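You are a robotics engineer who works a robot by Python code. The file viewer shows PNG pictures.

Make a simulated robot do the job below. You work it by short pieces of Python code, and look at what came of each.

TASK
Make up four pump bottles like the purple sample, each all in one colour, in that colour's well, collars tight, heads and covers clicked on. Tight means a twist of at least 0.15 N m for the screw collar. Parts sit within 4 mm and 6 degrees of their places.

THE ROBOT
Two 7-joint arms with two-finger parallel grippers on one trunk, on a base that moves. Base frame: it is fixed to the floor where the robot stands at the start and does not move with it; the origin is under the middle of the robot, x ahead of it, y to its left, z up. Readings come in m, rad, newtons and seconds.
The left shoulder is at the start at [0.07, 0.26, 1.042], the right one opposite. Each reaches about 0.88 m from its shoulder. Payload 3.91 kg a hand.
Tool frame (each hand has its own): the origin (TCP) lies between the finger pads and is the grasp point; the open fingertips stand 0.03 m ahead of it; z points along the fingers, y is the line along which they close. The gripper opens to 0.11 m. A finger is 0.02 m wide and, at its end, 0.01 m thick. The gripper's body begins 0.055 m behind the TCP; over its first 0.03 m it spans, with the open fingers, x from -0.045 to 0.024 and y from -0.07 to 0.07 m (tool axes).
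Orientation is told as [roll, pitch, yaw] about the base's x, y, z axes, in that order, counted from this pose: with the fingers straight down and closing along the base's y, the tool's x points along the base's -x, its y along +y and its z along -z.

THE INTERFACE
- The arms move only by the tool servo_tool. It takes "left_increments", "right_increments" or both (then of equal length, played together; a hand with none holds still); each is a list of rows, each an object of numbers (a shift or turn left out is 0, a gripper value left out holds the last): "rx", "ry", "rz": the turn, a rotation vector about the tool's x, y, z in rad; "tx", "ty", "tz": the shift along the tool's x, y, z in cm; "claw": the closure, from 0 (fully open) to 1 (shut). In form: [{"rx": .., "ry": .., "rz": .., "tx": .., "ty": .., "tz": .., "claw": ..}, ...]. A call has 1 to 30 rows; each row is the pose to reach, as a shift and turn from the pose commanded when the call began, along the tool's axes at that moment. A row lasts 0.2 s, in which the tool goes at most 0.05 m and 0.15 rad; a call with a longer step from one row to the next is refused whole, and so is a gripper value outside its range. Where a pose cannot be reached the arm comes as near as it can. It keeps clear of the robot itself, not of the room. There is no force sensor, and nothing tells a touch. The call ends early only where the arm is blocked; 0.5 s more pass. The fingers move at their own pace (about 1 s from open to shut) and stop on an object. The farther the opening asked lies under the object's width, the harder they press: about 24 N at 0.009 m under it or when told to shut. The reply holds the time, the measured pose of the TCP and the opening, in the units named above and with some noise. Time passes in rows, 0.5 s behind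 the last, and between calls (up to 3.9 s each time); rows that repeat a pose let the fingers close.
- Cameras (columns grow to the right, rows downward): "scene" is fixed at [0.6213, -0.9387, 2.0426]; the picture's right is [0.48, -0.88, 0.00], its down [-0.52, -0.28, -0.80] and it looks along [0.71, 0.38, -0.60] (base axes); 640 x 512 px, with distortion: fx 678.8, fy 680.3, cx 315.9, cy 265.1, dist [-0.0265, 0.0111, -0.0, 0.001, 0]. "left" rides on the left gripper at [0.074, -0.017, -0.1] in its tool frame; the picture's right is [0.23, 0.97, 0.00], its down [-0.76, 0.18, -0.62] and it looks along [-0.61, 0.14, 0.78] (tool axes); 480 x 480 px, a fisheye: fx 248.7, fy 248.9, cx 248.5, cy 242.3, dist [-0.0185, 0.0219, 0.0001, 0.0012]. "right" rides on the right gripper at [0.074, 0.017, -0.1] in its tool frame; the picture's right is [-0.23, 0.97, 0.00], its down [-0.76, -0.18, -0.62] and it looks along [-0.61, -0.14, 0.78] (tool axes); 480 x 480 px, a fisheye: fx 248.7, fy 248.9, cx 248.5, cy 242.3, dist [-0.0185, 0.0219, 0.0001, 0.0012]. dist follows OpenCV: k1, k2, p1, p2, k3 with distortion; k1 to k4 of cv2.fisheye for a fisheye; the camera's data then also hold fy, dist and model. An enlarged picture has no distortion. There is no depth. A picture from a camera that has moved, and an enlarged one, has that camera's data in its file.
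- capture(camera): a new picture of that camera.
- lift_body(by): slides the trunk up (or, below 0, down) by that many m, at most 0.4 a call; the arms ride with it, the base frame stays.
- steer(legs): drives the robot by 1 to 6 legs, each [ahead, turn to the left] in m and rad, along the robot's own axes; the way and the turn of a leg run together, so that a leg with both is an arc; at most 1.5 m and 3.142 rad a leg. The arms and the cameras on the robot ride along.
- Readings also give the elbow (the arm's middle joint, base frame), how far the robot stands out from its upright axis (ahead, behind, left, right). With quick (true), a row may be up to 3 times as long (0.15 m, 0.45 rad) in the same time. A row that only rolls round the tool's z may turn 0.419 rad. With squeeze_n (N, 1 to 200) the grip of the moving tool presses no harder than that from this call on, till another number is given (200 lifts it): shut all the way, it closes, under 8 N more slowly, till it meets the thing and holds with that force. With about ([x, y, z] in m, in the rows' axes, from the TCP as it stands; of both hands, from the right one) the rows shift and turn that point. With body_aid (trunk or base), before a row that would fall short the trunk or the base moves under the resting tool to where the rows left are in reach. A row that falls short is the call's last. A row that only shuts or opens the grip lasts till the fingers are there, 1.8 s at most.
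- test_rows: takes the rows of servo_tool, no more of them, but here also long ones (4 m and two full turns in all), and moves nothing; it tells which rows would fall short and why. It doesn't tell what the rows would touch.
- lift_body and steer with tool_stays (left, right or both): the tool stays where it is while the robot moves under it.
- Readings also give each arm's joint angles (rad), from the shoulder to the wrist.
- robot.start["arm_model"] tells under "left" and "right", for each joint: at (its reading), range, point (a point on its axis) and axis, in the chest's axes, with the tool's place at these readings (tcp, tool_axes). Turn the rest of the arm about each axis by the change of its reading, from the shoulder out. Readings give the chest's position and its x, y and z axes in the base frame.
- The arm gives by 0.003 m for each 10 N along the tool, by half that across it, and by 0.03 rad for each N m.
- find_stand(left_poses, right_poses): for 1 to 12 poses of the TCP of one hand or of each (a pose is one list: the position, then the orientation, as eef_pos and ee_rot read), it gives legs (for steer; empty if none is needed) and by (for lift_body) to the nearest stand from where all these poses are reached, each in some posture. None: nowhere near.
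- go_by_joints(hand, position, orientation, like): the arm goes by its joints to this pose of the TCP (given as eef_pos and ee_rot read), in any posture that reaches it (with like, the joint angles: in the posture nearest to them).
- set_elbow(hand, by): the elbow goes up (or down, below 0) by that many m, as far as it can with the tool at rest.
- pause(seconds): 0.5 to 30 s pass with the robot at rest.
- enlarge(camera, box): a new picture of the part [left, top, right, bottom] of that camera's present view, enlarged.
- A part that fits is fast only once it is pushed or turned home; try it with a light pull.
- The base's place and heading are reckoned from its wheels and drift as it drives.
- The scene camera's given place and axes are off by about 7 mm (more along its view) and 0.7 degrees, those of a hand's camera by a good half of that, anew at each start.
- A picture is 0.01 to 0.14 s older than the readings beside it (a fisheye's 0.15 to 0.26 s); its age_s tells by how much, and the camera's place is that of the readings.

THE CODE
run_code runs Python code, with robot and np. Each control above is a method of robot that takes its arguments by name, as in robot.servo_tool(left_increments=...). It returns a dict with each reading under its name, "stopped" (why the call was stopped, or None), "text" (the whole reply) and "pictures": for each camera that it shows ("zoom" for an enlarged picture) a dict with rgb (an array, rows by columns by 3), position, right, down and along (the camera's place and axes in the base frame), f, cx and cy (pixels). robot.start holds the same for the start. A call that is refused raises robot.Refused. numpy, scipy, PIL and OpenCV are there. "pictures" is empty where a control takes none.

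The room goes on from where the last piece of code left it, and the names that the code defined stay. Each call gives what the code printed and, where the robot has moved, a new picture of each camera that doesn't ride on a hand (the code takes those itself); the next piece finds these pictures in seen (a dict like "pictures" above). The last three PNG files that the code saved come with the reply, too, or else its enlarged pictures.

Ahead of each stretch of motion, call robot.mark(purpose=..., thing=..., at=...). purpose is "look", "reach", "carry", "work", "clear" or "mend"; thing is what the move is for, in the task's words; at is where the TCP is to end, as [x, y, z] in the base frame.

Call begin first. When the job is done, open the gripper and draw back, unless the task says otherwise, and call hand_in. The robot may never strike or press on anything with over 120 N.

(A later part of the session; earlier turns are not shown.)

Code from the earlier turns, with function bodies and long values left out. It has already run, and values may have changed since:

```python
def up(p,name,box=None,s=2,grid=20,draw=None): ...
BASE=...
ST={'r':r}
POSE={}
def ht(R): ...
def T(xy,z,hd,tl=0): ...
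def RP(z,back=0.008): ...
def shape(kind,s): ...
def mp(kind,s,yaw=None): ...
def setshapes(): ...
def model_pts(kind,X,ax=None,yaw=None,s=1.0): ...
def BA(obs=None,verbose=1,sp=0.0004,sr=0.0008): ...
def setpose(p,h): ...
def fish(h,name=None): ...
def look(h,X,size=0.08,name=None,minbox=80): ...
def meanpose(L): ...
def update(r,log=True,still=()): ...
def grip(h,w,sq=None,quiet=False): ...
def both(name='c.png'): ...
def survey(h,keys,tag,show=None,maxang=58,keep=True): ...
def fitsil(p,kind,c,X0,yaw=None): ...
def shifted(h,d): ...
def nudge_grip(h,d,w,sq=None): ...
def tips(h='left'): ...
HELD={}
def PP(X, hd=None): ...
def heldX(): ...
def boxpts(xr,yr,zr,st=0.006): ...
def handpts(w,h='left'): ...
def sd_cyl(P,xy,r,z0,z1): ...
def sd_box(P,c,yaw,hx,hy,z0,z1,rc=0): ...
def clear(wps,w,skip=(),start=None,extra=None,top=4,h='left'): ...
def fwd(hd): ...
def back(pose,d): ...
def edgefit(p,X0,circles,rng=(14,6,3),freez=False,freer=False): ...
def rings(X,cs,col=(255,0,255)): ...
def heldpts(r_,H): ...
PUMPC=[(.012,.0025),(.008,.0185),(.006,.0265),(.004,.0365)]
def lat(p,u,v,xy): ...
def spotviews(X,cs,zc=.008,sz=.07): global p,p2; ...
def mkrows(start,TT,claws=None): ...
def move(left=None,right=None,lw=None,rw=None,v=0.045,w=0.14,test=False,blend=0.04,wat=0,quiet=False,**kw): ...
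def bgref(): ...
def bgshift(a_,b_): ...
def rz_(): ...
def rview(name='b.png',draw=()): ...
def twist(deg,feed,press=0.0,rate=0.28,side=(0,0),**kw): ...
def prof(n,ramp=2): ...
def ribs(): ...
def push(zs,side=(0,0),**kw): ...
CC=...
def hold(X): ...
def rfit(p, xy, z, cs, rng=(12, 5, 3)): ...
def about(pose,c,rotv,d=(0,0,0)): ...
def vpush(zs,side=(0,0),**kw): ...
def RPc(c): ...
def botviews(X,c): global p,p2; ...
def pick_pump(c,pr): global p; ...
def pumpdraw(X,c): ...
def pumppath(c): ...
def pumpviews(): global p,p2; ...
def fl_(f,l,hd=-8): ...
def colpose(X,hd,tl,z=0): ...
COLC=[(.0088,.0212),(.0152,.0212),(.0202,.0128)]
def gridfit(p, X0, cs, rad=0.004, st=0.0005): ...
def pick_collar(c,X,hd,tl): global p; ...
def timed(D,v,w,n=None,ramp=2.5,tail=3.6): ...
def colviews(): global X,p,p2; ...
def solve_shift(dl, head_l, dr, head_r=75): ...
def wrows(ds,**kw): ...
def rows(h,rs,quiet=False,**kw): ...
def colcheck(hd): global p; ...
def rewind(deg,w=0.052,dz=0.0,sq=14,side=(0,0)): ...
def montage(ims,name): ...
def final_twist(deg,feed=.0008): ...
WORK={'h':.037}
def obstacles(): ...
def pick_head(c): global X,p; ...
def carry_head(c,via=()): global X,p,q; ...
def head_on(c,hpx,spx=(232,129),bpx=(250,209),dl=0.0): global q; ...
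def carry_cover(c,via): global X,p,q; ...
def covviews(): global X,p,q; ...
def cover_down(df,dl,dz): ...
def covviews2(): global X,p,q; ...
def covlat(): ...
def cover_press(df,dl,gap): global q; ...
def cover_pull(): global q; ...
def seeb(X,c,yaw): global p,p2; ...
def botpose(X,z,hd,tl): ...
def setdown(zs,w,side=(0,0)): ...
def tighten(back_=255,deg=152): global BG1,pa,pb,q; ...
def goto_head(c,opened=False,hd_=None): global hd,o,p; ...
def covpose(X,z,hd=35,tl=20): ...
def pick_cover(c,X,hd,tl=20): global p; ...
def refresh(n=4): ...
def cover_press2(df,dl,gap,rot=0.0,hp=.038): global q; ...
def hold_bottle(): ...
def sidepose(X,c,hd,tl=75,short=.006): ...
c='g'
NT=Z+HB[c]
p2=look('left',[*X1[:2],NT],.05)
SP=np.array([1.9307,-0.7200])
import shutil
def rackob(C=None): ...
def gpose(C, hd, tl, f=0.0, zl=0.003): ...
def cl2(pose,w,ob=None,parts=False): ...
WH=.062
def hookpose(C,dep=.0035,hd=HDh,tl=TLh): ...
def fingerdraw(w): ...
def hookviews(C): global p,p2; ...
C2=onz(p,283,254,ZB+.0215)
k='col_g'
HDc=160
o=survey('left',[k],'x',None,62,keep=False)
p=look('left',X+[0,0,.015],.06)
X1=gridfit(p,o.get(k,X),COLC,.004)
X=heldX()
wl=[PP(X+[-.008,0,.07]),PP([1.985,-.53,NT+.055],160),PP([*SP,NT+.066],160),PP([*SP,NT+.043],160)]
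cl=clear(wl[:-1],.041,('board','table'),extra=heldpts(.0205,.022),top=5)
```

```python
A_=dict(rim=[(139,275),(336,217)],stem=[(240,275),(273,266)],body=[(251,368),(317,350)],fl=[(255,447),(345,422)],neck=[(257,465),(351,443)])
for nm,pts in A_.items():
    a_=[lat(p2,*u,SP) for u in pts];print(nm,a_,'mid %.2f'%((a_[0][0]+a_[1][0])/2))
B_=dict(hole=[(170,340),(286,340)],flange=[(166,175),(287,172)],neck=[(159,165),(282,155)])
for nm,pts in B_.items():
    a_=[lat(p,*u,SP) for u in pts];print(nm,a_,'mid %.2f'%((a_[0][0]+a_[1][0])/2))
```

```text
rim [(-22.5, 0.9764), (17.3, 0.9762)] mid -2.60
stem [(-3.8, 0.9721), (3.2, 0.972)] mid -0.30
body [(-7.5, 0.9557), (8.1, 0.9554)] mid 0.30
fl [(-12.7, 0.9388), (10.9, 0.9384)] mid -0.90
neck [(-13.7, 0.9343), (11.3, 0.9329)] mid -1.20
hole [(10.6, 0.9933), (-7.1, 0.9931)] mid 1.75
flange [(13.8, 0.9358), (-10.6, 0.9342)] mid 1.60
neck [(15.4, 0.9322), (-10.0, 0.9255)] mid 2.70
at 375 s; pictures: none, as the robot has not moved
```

```python
d=np.r_[solve_shift(-.6,160,1.6,83),0]*1e-3;dz=.0345;print(d)
robot.mark(purpose='carry',thing='green collar',at=list(POSE['left'][0]+d-[0,0,dz]))
wrows([d*.8-[0,0,.001],d-[0,0,.005],d-[0,0,.013],d-[0,0,.022],d-[0,0,.029],d-[0,0,.033],d-[0,0,dz]])
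X=heldX();p=look('left',[*SP,NT+.015],0.07);up(p,'a.png',s=1.5,grid=40,draw=rings(X,COLC));q=rview()
```

```text
[ 0.0015 -0.0012  0.    ]
left [ 1.9305 -0.7214  0.9757] head/tilt/lean 159.93 0.05 -0.04 w 0.0387 q [1.86, 0.24, -1.99, 1.83, -1.17, 0.18, 2.78] elb [1.86, -0.51, 1.33]
right [ 1.9285 -0.7266  0.8947] head/tilt/lean 74.94 90.15 -0.22 w 0.0494 q [0.78, 0.34, -1.53, 1.55, 0.15, 0.17, -2.3] elb [1.77, -1.19, 0.97]
at 376 s; pictures: scene, a.png, b.png
```

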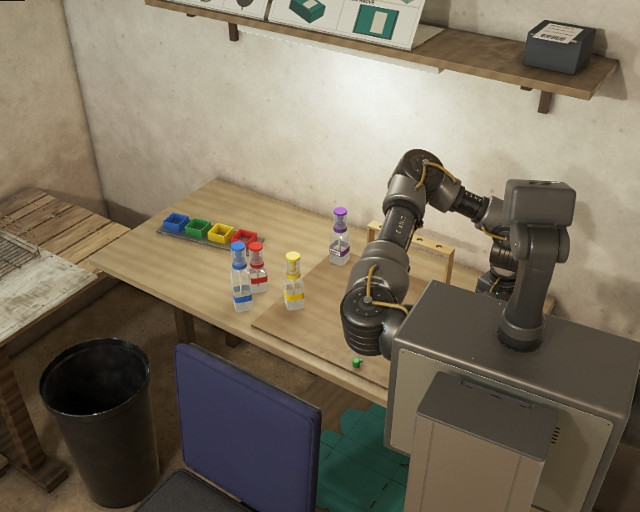

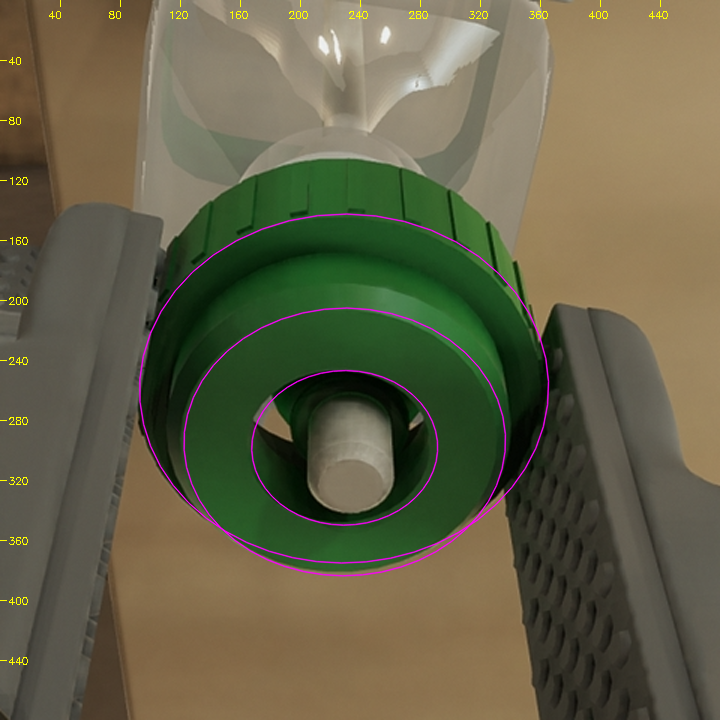

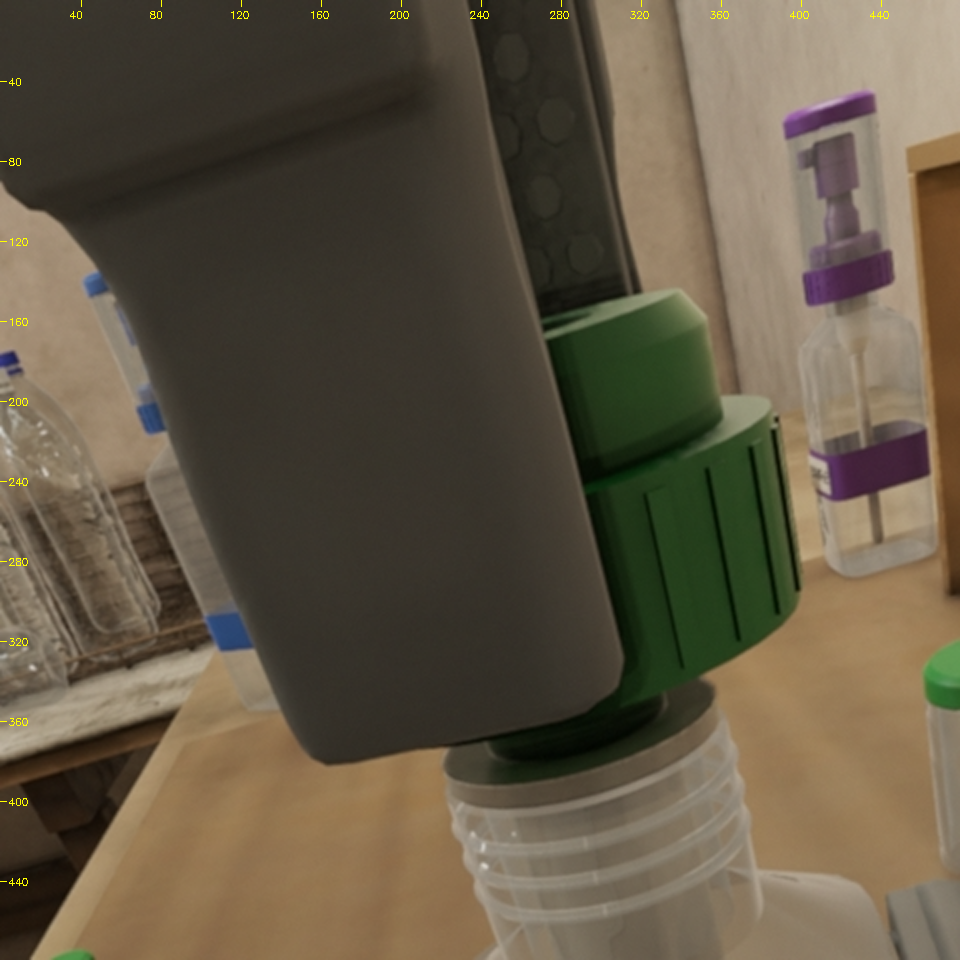

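```python
a_=[lat(q,*u,SP) for u in[(400,295),(388,208),(224,402),(371,382)]];print(a_)
df=(a_[2][0]+a_[3][0])/2-(a_[0][0]-20.6);print(df)
d=np.r_[solve_shift(-.2,160,np.clip(df,-2,2),83),0]*1e-3;print(d)
dz=a_[0][1]-.0005-.9312+.0008;print(dz)
robot.mark(purpose='carry',thing='green collar',at=list(POSE['left'][0]+d-[0,0,dz]))
wrows([d-[0,0,.001],d-[0,0,.004],d-[0,0,dz-.004],d-[0,0,dz-.0013],d-[0,0,dz]])
X=heldX();p=look('left',[*SP,NT+.01],0.07);up(p,'a.png',s=1.5,grid=40,draw=rings(X,COLC));q=rview()
```

```text
[(19.7, 0.9451), (19.9, 0.9571), (-13.1, 0.9359), (12.5, 0.9321)]
0.6000000000000023
[ 0.0006 -0.0004  0.    ]
0.014200000000000079
left [ 1.9312 -0.7222  0.9626] head/tilt/lean 160.0 0.04 0.01 w 0.0387 q [1.83, 0.24, -2.0, 1.81, -1.16, 0.16, 2.77] elb [1.87, -0.51, 1.32]
right [ 1.9294 -0.7281  0.8951] head/tilt/lean 74.75 90.23 -0.27 w 0.0494 q [0.78, 0.34, -1.53, 1.54, 0.15, 0.17, -2.3] elb [1.77, -1.19, 0.97]
at 377 s; pictures: scene, a.png, b.png
```

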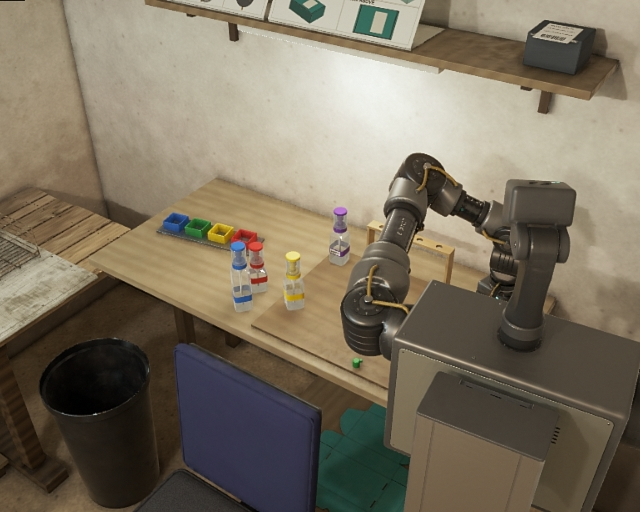

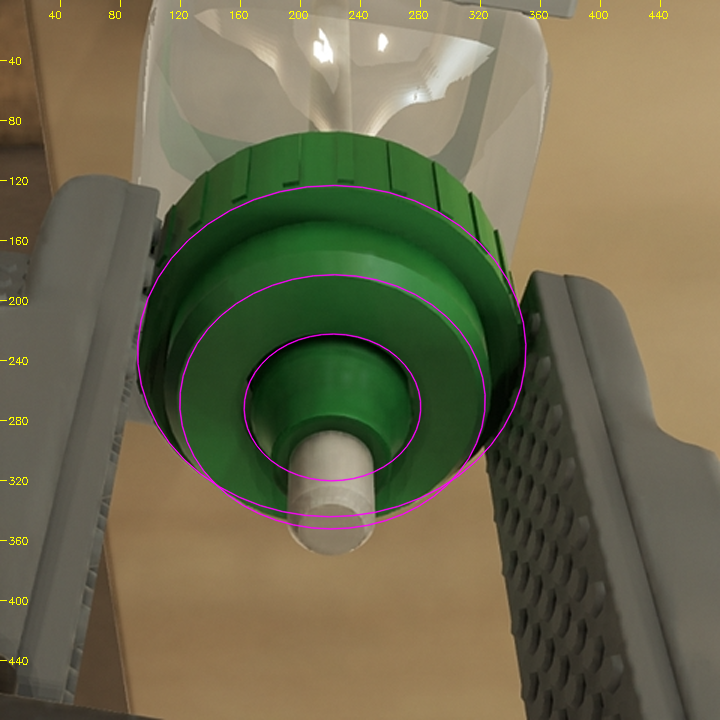

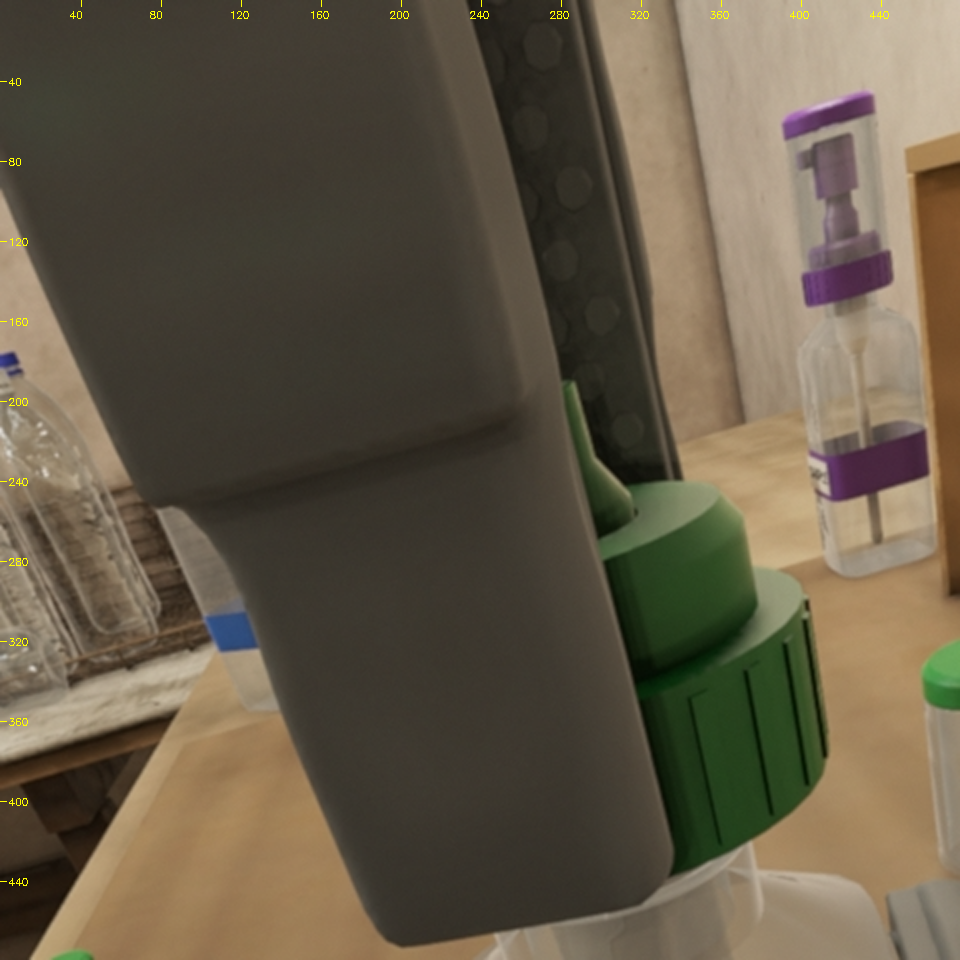

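```python
zc=NT-.0045;BG0=bgref();z0=POSE['left'][0][2]
robot.mark(purpose='work',thing='green collar',at=list(POSE['left'][0]-[0,0,.003]))
twist(300,.0027,.0012);print('down',z0-POSE['left'][0][2],bgshift(BG0,bgref()))
q=rview();p=look('left',[*SP,NT+.01],0.07);up(p,'a.png',s=1.5,grid=40,draw=rings(heldX(),COLC))
```

```text
left [ 1.9309 -0.7219  0.96  ] head/tilt/lean -140.12 0.2 0.03 w 0.0387 q [1.96, 0.16, -2.24, 1.83, -0.9, 0.23, -2.4] elb [1.86, -0.54, 1.36]
right [ 1.9295 -0.7277  0.8938] head/tilt/lean 74.7 90.02 -0.2 w 0.0494 q [0.78, 0.33, -1.53, 1.54, 0.15, 0.17, -2.31] elb [1.77, -1.19, 0.97]
down 0.0025445821158166515 yaw mrad -2.3 pitch -2.5 match 1.00
at 382 s; pictures: scene, b.png, a.png
```

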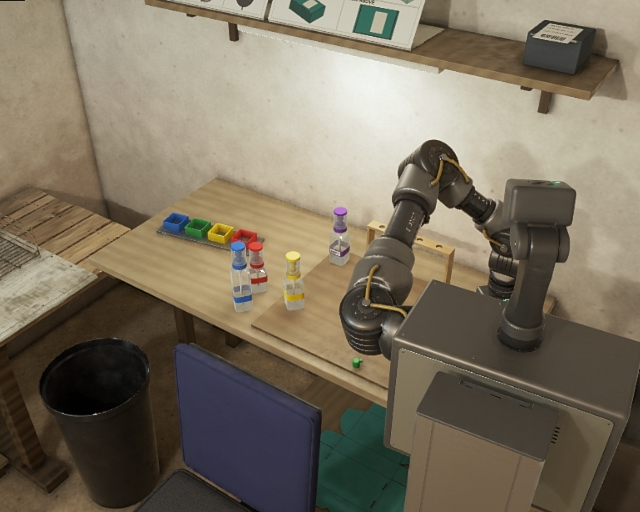

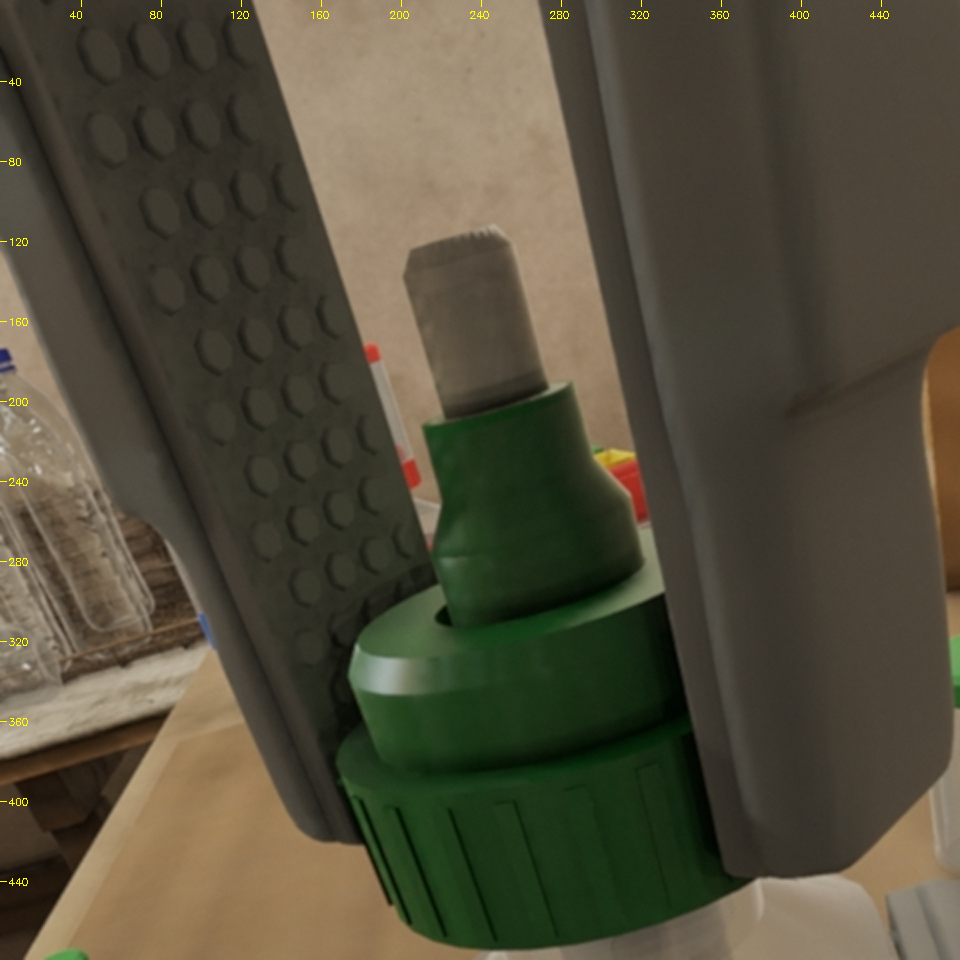

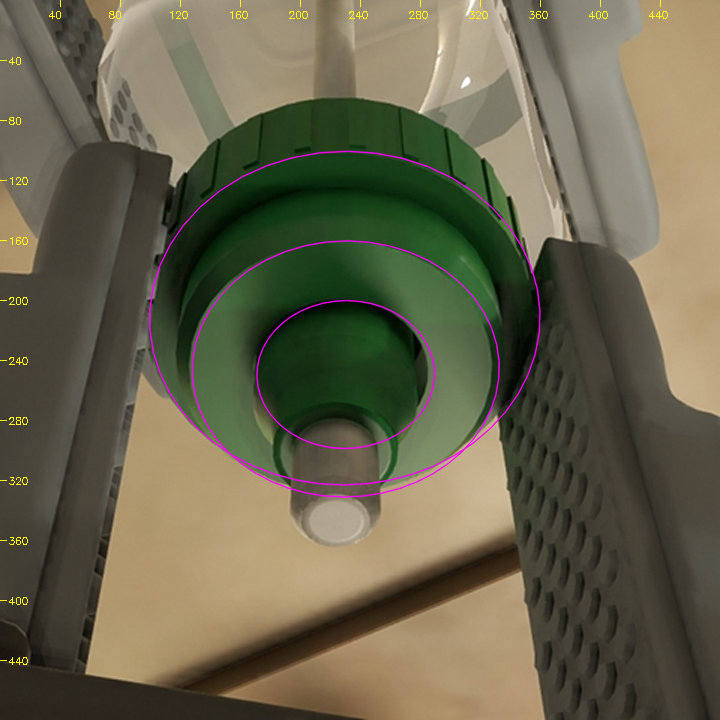

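```python
robot.mark(purpose='work',thing='green collar',at=list(POSE['left'][0]-[0,0,.003]))
rewind(303);print(ht(POSE['left'][1]),ST['r']['left_width'],bgshift(BG0,bgref()));z0=POSE['left'][0][2]
assert .036<ST['r']['left_width']<.042
twist(310,.0027,.0003);print('down',z0-POSE['left'][0][2],bgshift(BG0,bgref()))
q=rview()
```

```text
(162.82, 0.02, 0.23) 0.0393 yaw mrad 1.9 pitch 2.9 match 1.00
left [ 1.9303 -0.7217  0.955 ] head/tilt/lean -147.0 -0.14 0.22 w 0.0393 q [1.95, 0.16, -2.24, 1.83, -0.91, 0.22, -2.52] elb [1.86, -0.53, 1.35]
right [ 1.9283 -0.7278  0.8945] head/tilt/lean 74.74 90.29 0.07 w 0.0494 q [0.78, 0.34, -1.53, 1.55, 0.15, 0.17, -2.31] elb [1.76, -1.19, 0.97]
down 0.004300989441568315 yaw mrad 1.9 pitch 4.5 match 1.00
at 392 s; pictures: scene, b.png
```

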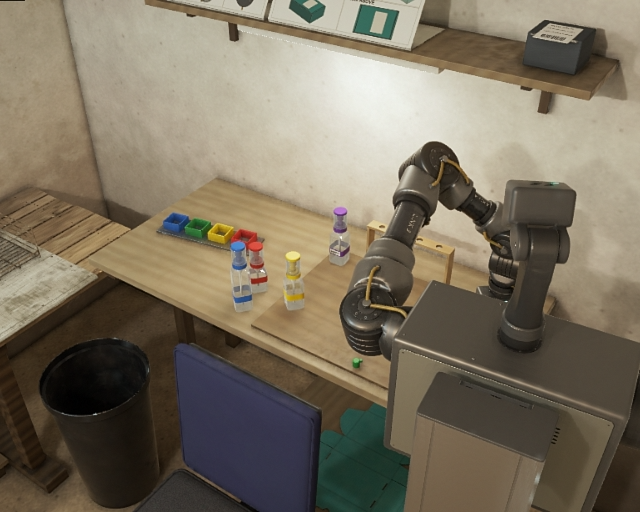

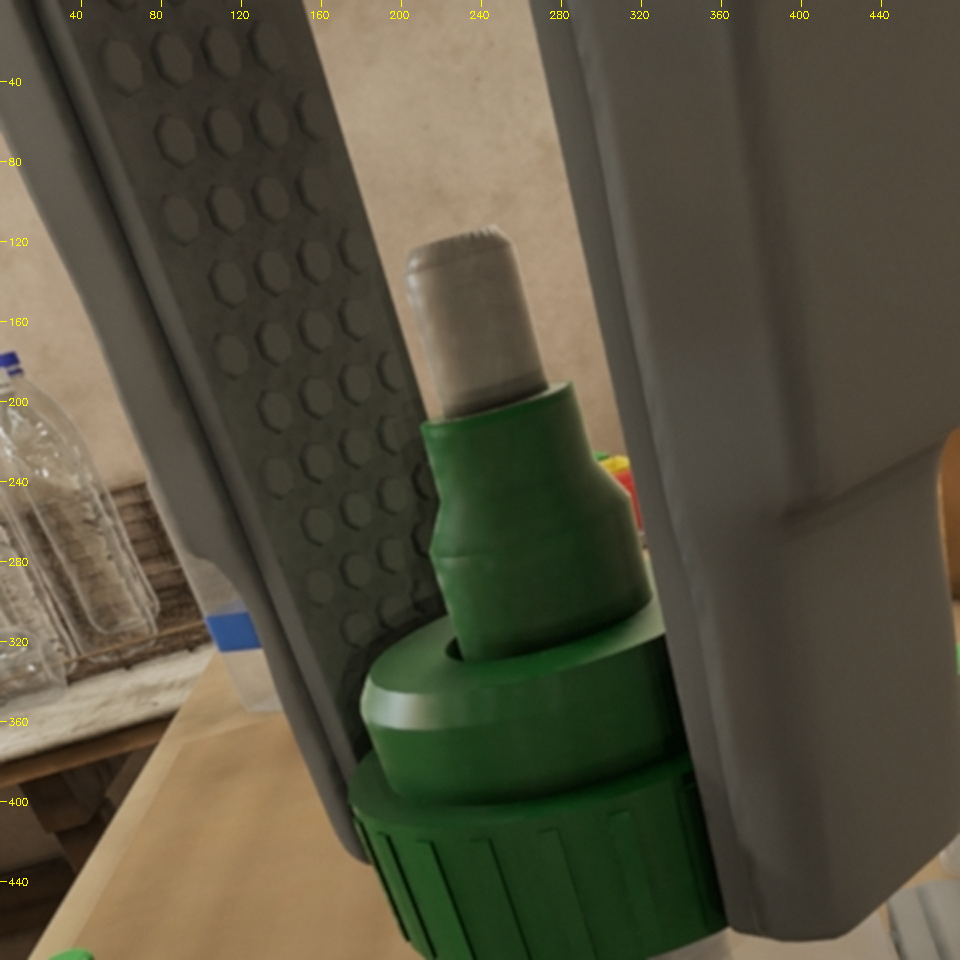

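```python
tighten()
```

```text
107.95 0.039
before yaw mrad 0.6 pitch 4.4 match 1.00
left [ 1.9315 -0.7227  0.9537] head/tilt/lean -43.59 0.08 -0.08 w 0.0387 q [1.92, 0.18, -2.19, 1.83, -0.96, 0.2, -0.73] elb [1.86, -0.53, 1.35]
right [ 1.9289 -0.7268  0.8951] head/tilt/lean 73.98 90.23 0.07 w 0.0494 q [0.78, 0.33, -1.52, 1.56, 0.16, 0.15, -2.31] elb [1.77, -1.19, 0.97]
turned 151.54000000000002 of 152 yaw mrad -8.5 pitch -1.8 match 1.00 yaw mrad -8.0 pitch 2.6 match 1.00
at 401 s; pictures: scene, a.png, b.png
```

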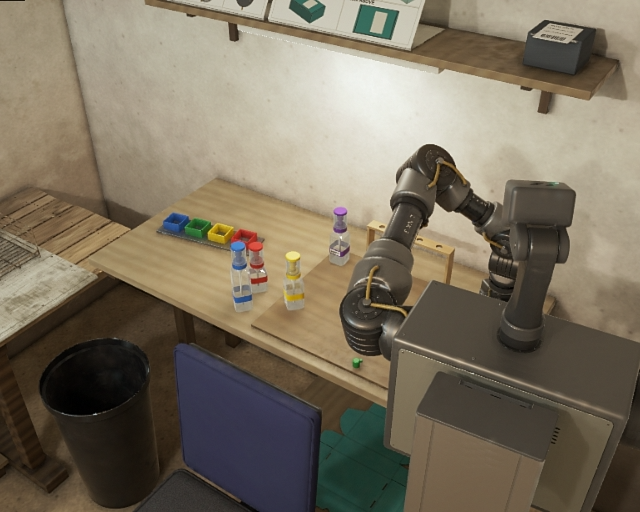

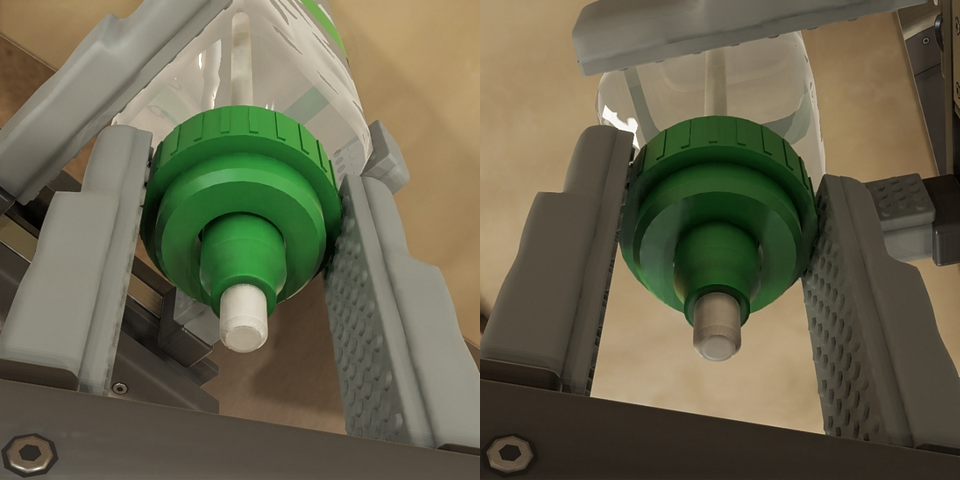

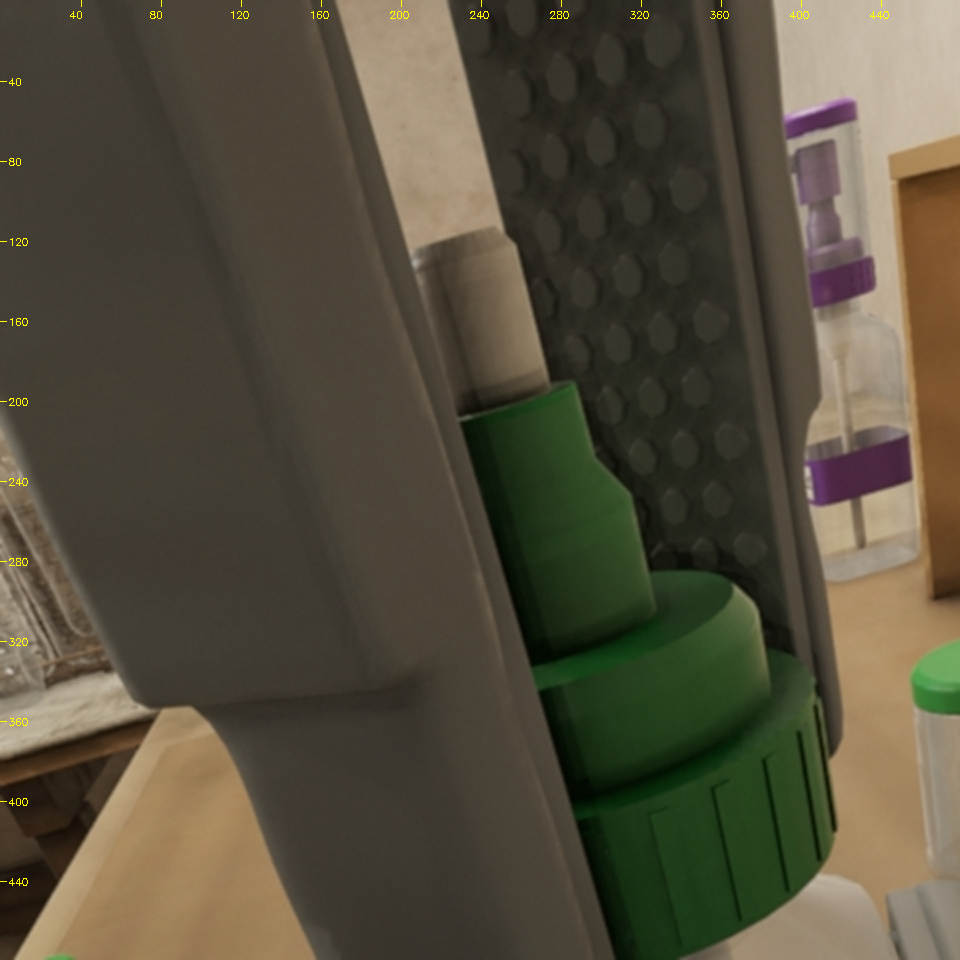

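```python
CX=np.array([1.9305,-0.7203]);goto_head(c);q=rview(draw=rings([*CX,NT],PUMPC[1:],(0,255,255)))
```

```text
[('other', 18), ('board', 40), ('table', 50), ('cov_g', 186)] 0.01609903984786128
left n 14 err mm [1.3 1.7 0.6] deg [ 0.07  0.31 -0.25]
left [ 1.782  -0.4245  0.8791] head/tilt/lean -51.02 -0.25 0.2 w 0.0346 q [1.7, 1.15, -2.15, 2.24, -1.17, -0.24, -1.44] elb [1.68, -0.24, 1.24]
h_g [ 1.7816 -0.4287] d [ 0.8 -2.6] grow 0.8 med 0.17 rad 66
at 405 s; pictures: scene, a.png, b.png
```

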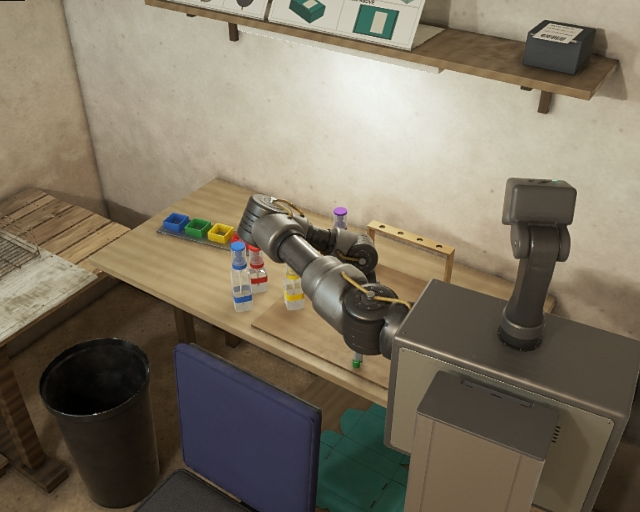

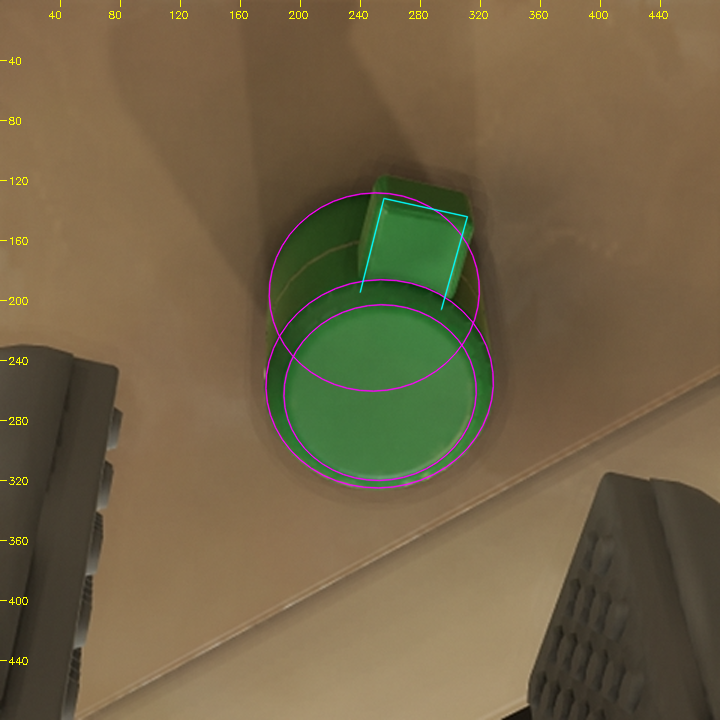

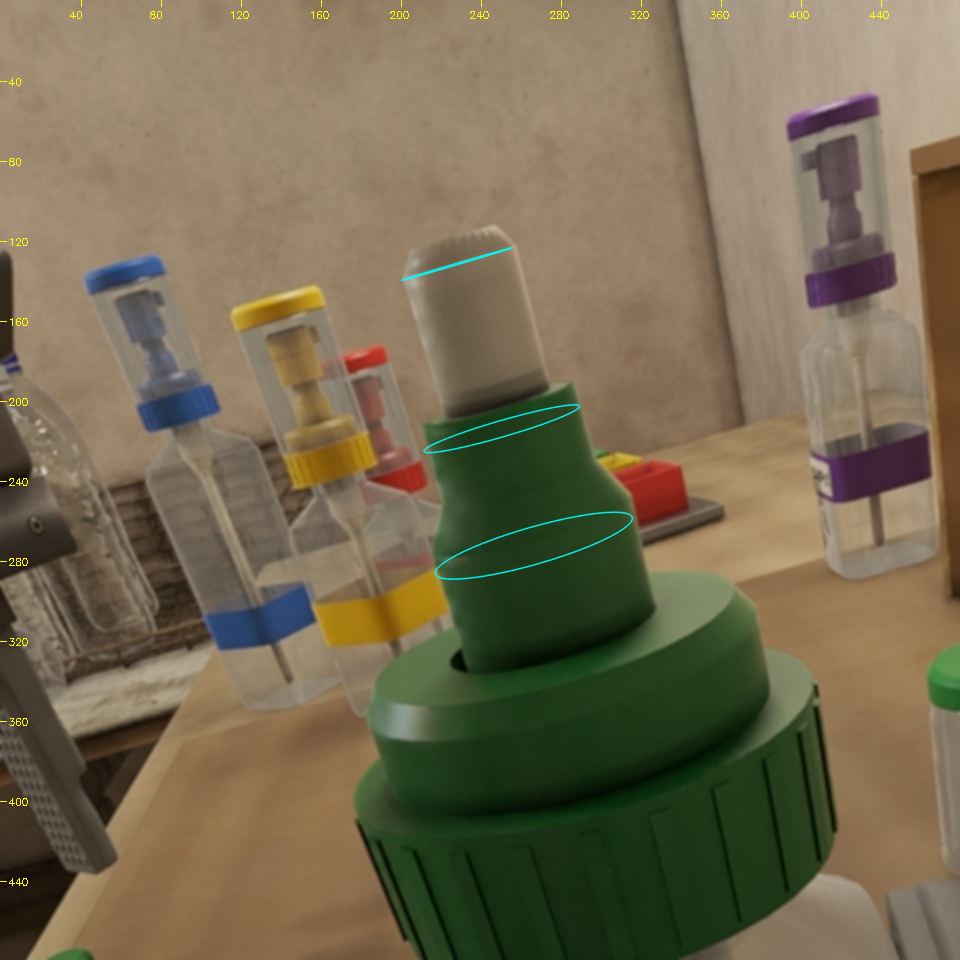

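```python
CX=np.array([1.9309,-0.7205]);pick_head(c);carry_head(c)
```

```text
left n 6 err mm [-1.1 -0.6  1.4] deg [-0.   -0.23 -0.31]
h_g [ 1.7822 -0.4288] d [ 1.4 -2.7] grow -0.2 med 0.41 rad 66 
rel [ 0.0005 -0.0015  0.0359]
left [ 1.7825 -0.4275  0.8443] head/tilt/lean -51.07 0.14 -0.2 w 0.0181 q [1.59, 1.12, -2.16, 2.18, -1.08, -0.31, -1.48] elb [1.69, -0.24, 1.22]
held at [-0.0018 -0.0002  0.0359]
[('work', 27), ('other', 80), ('done_y', 186), ('cov_g', 193)]
left n 14 err mm [ 2.3 -0.6  0.2] deg [0.33 0.06 0.08]
left [ 1.9348 -0.7218  1.0135] head/tilt/lean -14.92 0.0 -0.31 w 0.018 q [1.91, 0.25, -1.93, 1.82, -1.23, 0.25, -0.29] elb [1.86, -0.51, 1.35]
at 410 s; pictures: scene, c.png, a.png, b.png
```

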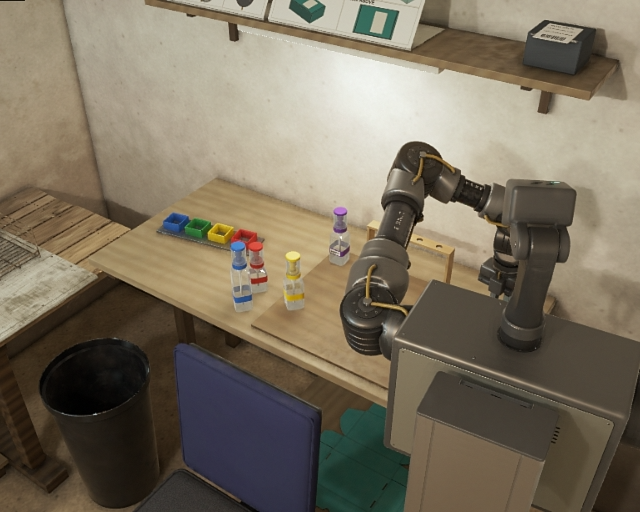

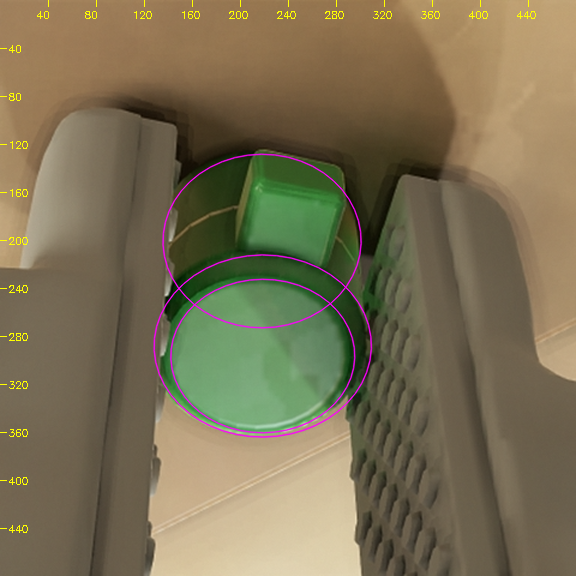

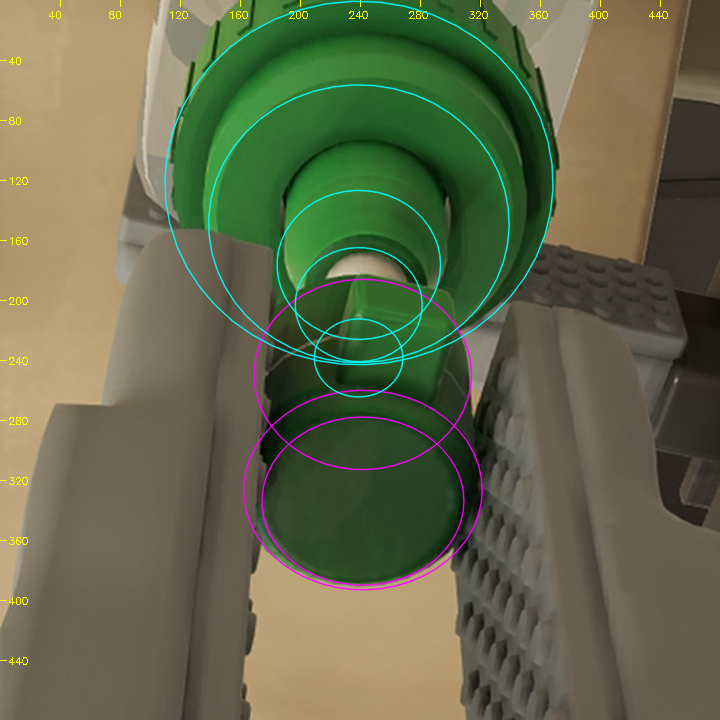

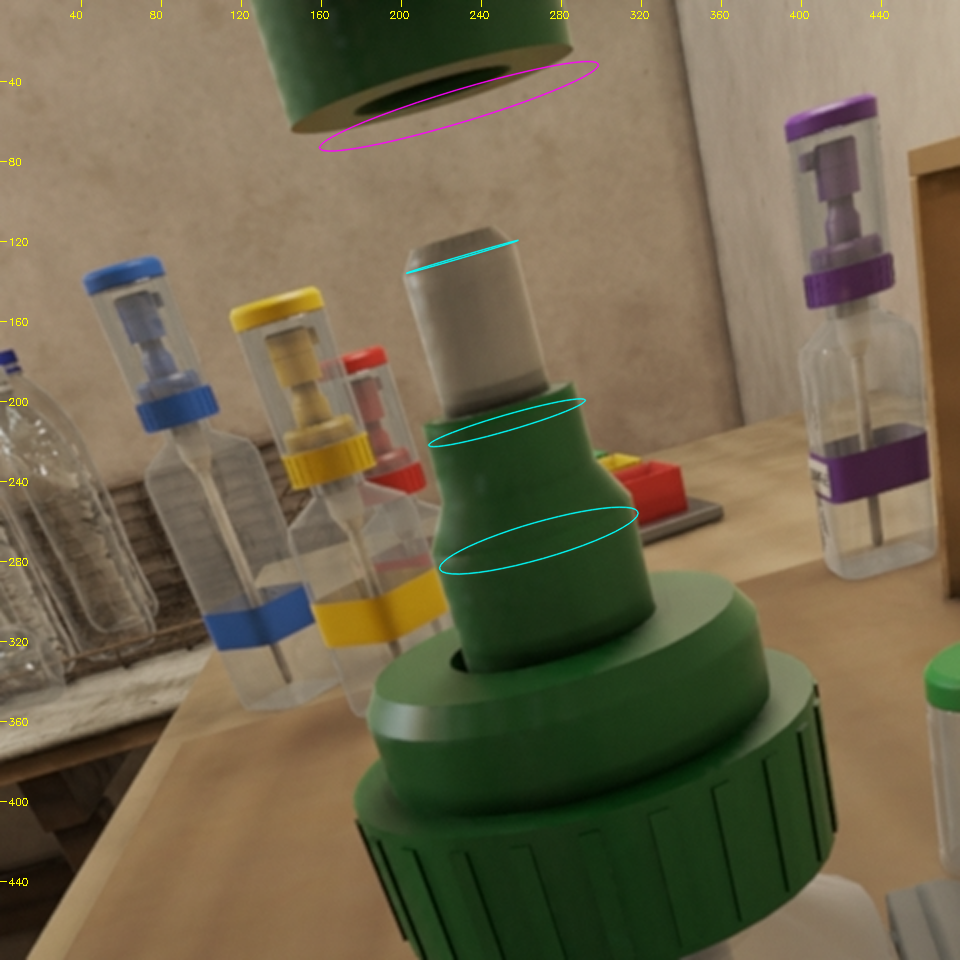

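```python
head_on(c,(216,44),spx=(230,128),bpx=(249,201),dl=.0008);WORK['h']=.047
k='cov_g';X=BASE[k]
for tl in(20,25,35):
    for hd in(-15,5,35):
        print(tl,hd,clear([covpose(X,z_,hd,tl) for z_ in(.02,.05,.078)],.062,(k,'board','table','other'),start=False,top=2))
```

```text
(1.0, 0.9793) (-0.1, 0.9707) (-0.2, 0.962) shift -0.00115 0.0009636551191303753 gap 0.017299999999999982
went down 0.01762588215907135 of 0.017299999999999982
went up 0.0009687104892390774 yaw mrad 0.3 pitch -0.1 match 1.00
20 -15 [('bar', 14), ('post-1', 17)]
20 5 [('bar', 18), ('post-1', 18)]
20 35 [('bar', 28), ('post-1', 37)]
25 -15 [('bar', 26), ('post-1', 29)]
25 5 [('bar', 30), ('post-1', 30)]
25 35 [('post-1', 36), ('bar', 38)]
35 -15 [('bar', 50), ('post-1', 52)]
35 5 [('post-1', 53), ('bar', 55)]
35 35 [('post-1', 35), ('bar', 57)]
at 413 s; pictures: scene, b.png
```

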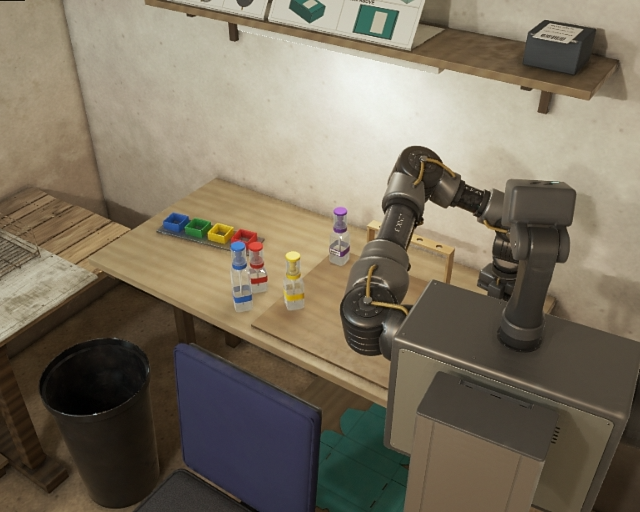

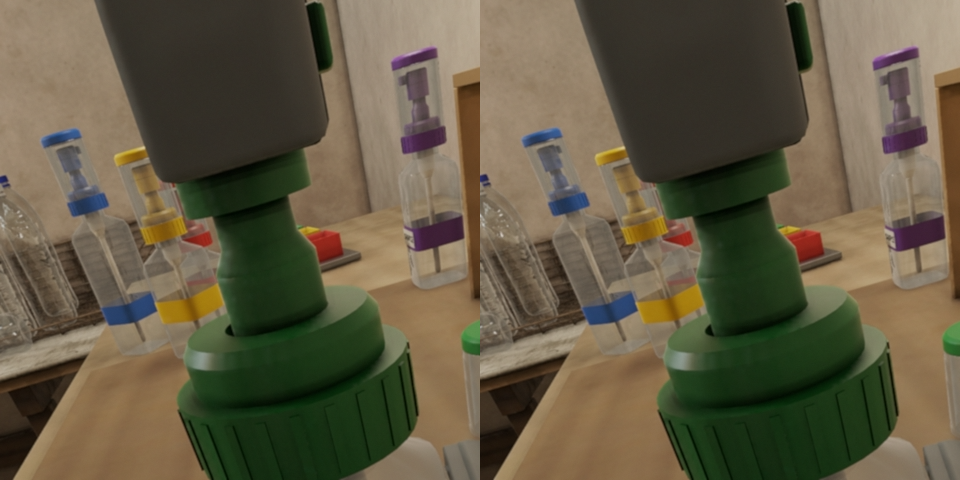

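```python
HDc,TLc=30,20
wl=[T(CX,NT+.075,-15),T([1.99,-.60],NT+.045,10,12),covpose(X-[.01,.005,0],.115,HDc),covpose(X,.078,HDc)]
cl=clear(wl,.062,(k,'work'));print(cl,clear(wl[1:],.062,(k,),start=wl[0]));assert cl[0][1]>15
robot.mark(purpose='clear',thing='green head',at=list(POSE['left'][0]));grip('left',0.04,quiet=True)
robot.mark(purpose='reach',thing='green cover',at=list(wl[-1][0]))
move(left=wl,lw=.062,wat=.4)
p=look('left',X+[0,0,.04],.09);X1=gridfit(p,X,CC,.006);print(X1,X1-X);up(p,'a.png',s=1.5,grid=40,draw=rings(X1,CC+[(.0199,0)]))
q=rview()
```

```text
[('post-1', 40), ('other', 49), ('bar', 57), ('board', 75)] [('work', 13), ('post-1', 40), ('bar', 57), ('other', 62)]
left n 12 err mm [-1.8 -1.  -1.5] deg [-0.22  0.43 -0.06]
left [ 2.0577 -0.5302  0.9131] head/tilt/lean 29.94 19.52 -0.03 w 0.0623 q [1.74, 0.48, -2.17, 1.54, -1.05, -0.17, -0.0] elb [1.84, -0.42, 1.28]
[ 2.0655 -0.5235  0.8084] [0.0014 0.003  0.    ]
at 416 s; pictures: scene, a.png, b.png
```

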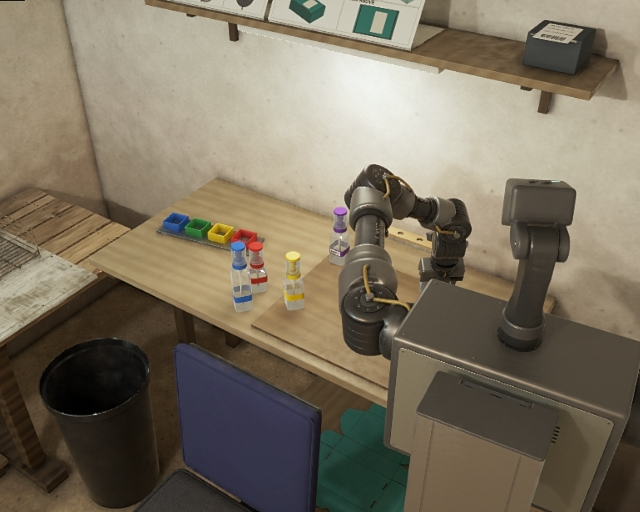

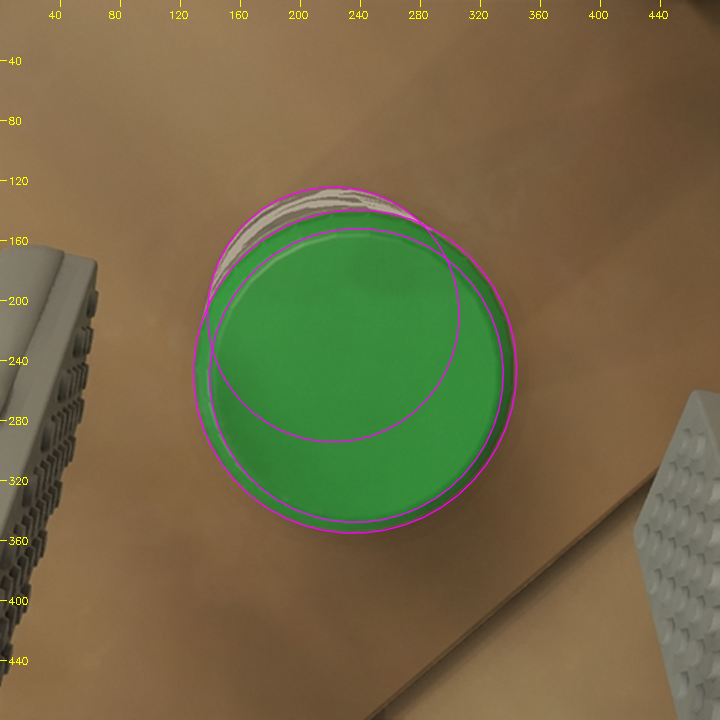

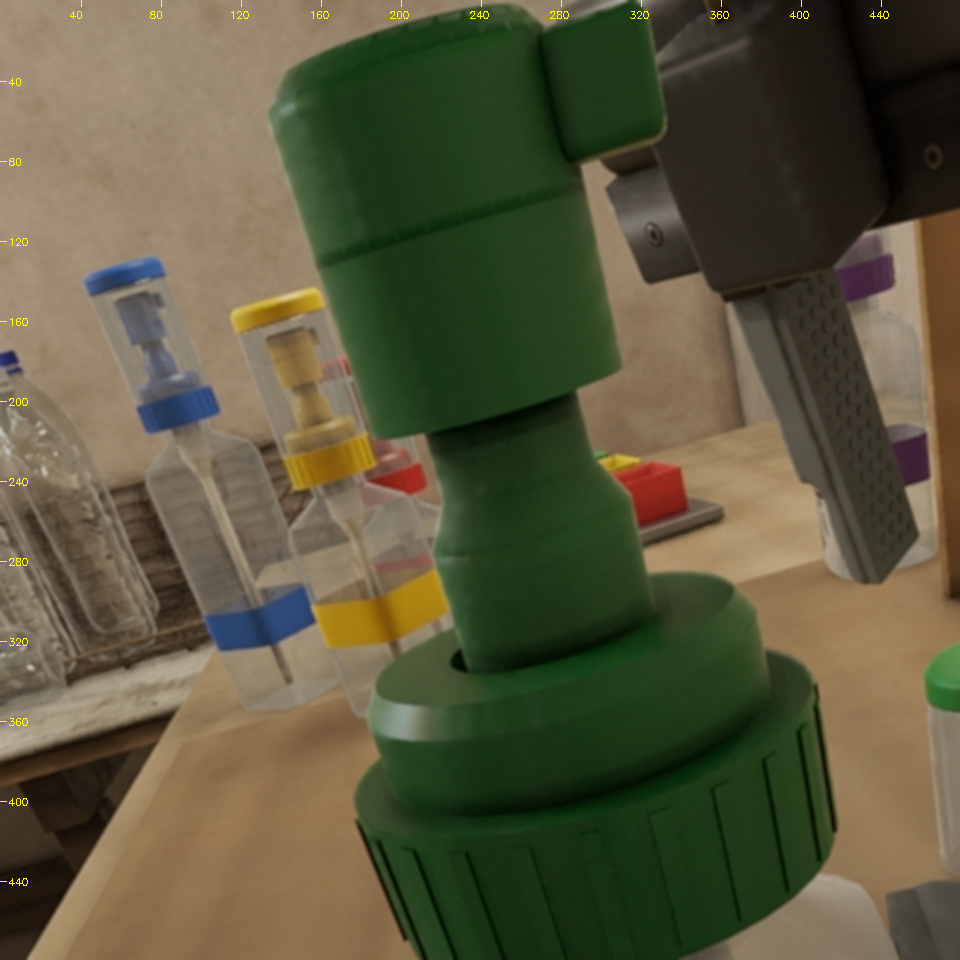

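```python
pick_cover(c,X1,HDc,TLc);shutil.copy('b.png','c.png')
X=heldX();assert .037<ST['r']['left_width']<.042
carry_cover(c,[PP(X+[-.008,0,.07]),PP([2.0,-.61,NT+.065],8)])
```

```text
left n 6 err mm [1.4 0.9 0.5] deg [-0.08 -0.11  0.32]
rel [-0.0146  0.0004  0.0465] [-0.001  -0.0011  0.    ]
left [ 2.0625 -0.5249  0.8567] head/tilt/lean 30.36 19.92 0.0 w 0.0385 q [1.61, 0.48, -2.14, 1.44, -1.0, -0.24, -0.07] elb [1.85, -0.42, 1.23]
held at [-0.0147 -0.0002  0.0459]
[('bar', 23), ('work', 25), ('post-1', 35), ('other', 79)]
left n 12 err mm [-1.2 -1.1 -1.5] deg [ 0.28 -0.47  0.08]
left [ 1.9279 -0.7214  1.0329] head/tilt/lean -14.91 20.3 -0.39 w 0.0385 q [1.96, 0.32, -1.91, 2.13, -1.19, -0.15, -0.05] elb [1.85, -0.48, 1.37]
cover base [ 1.9301 -0.7214  0.9847] above NT 0.05052655263407824
at 421 s; pictures: scene, c.png, a.png, b.png
```

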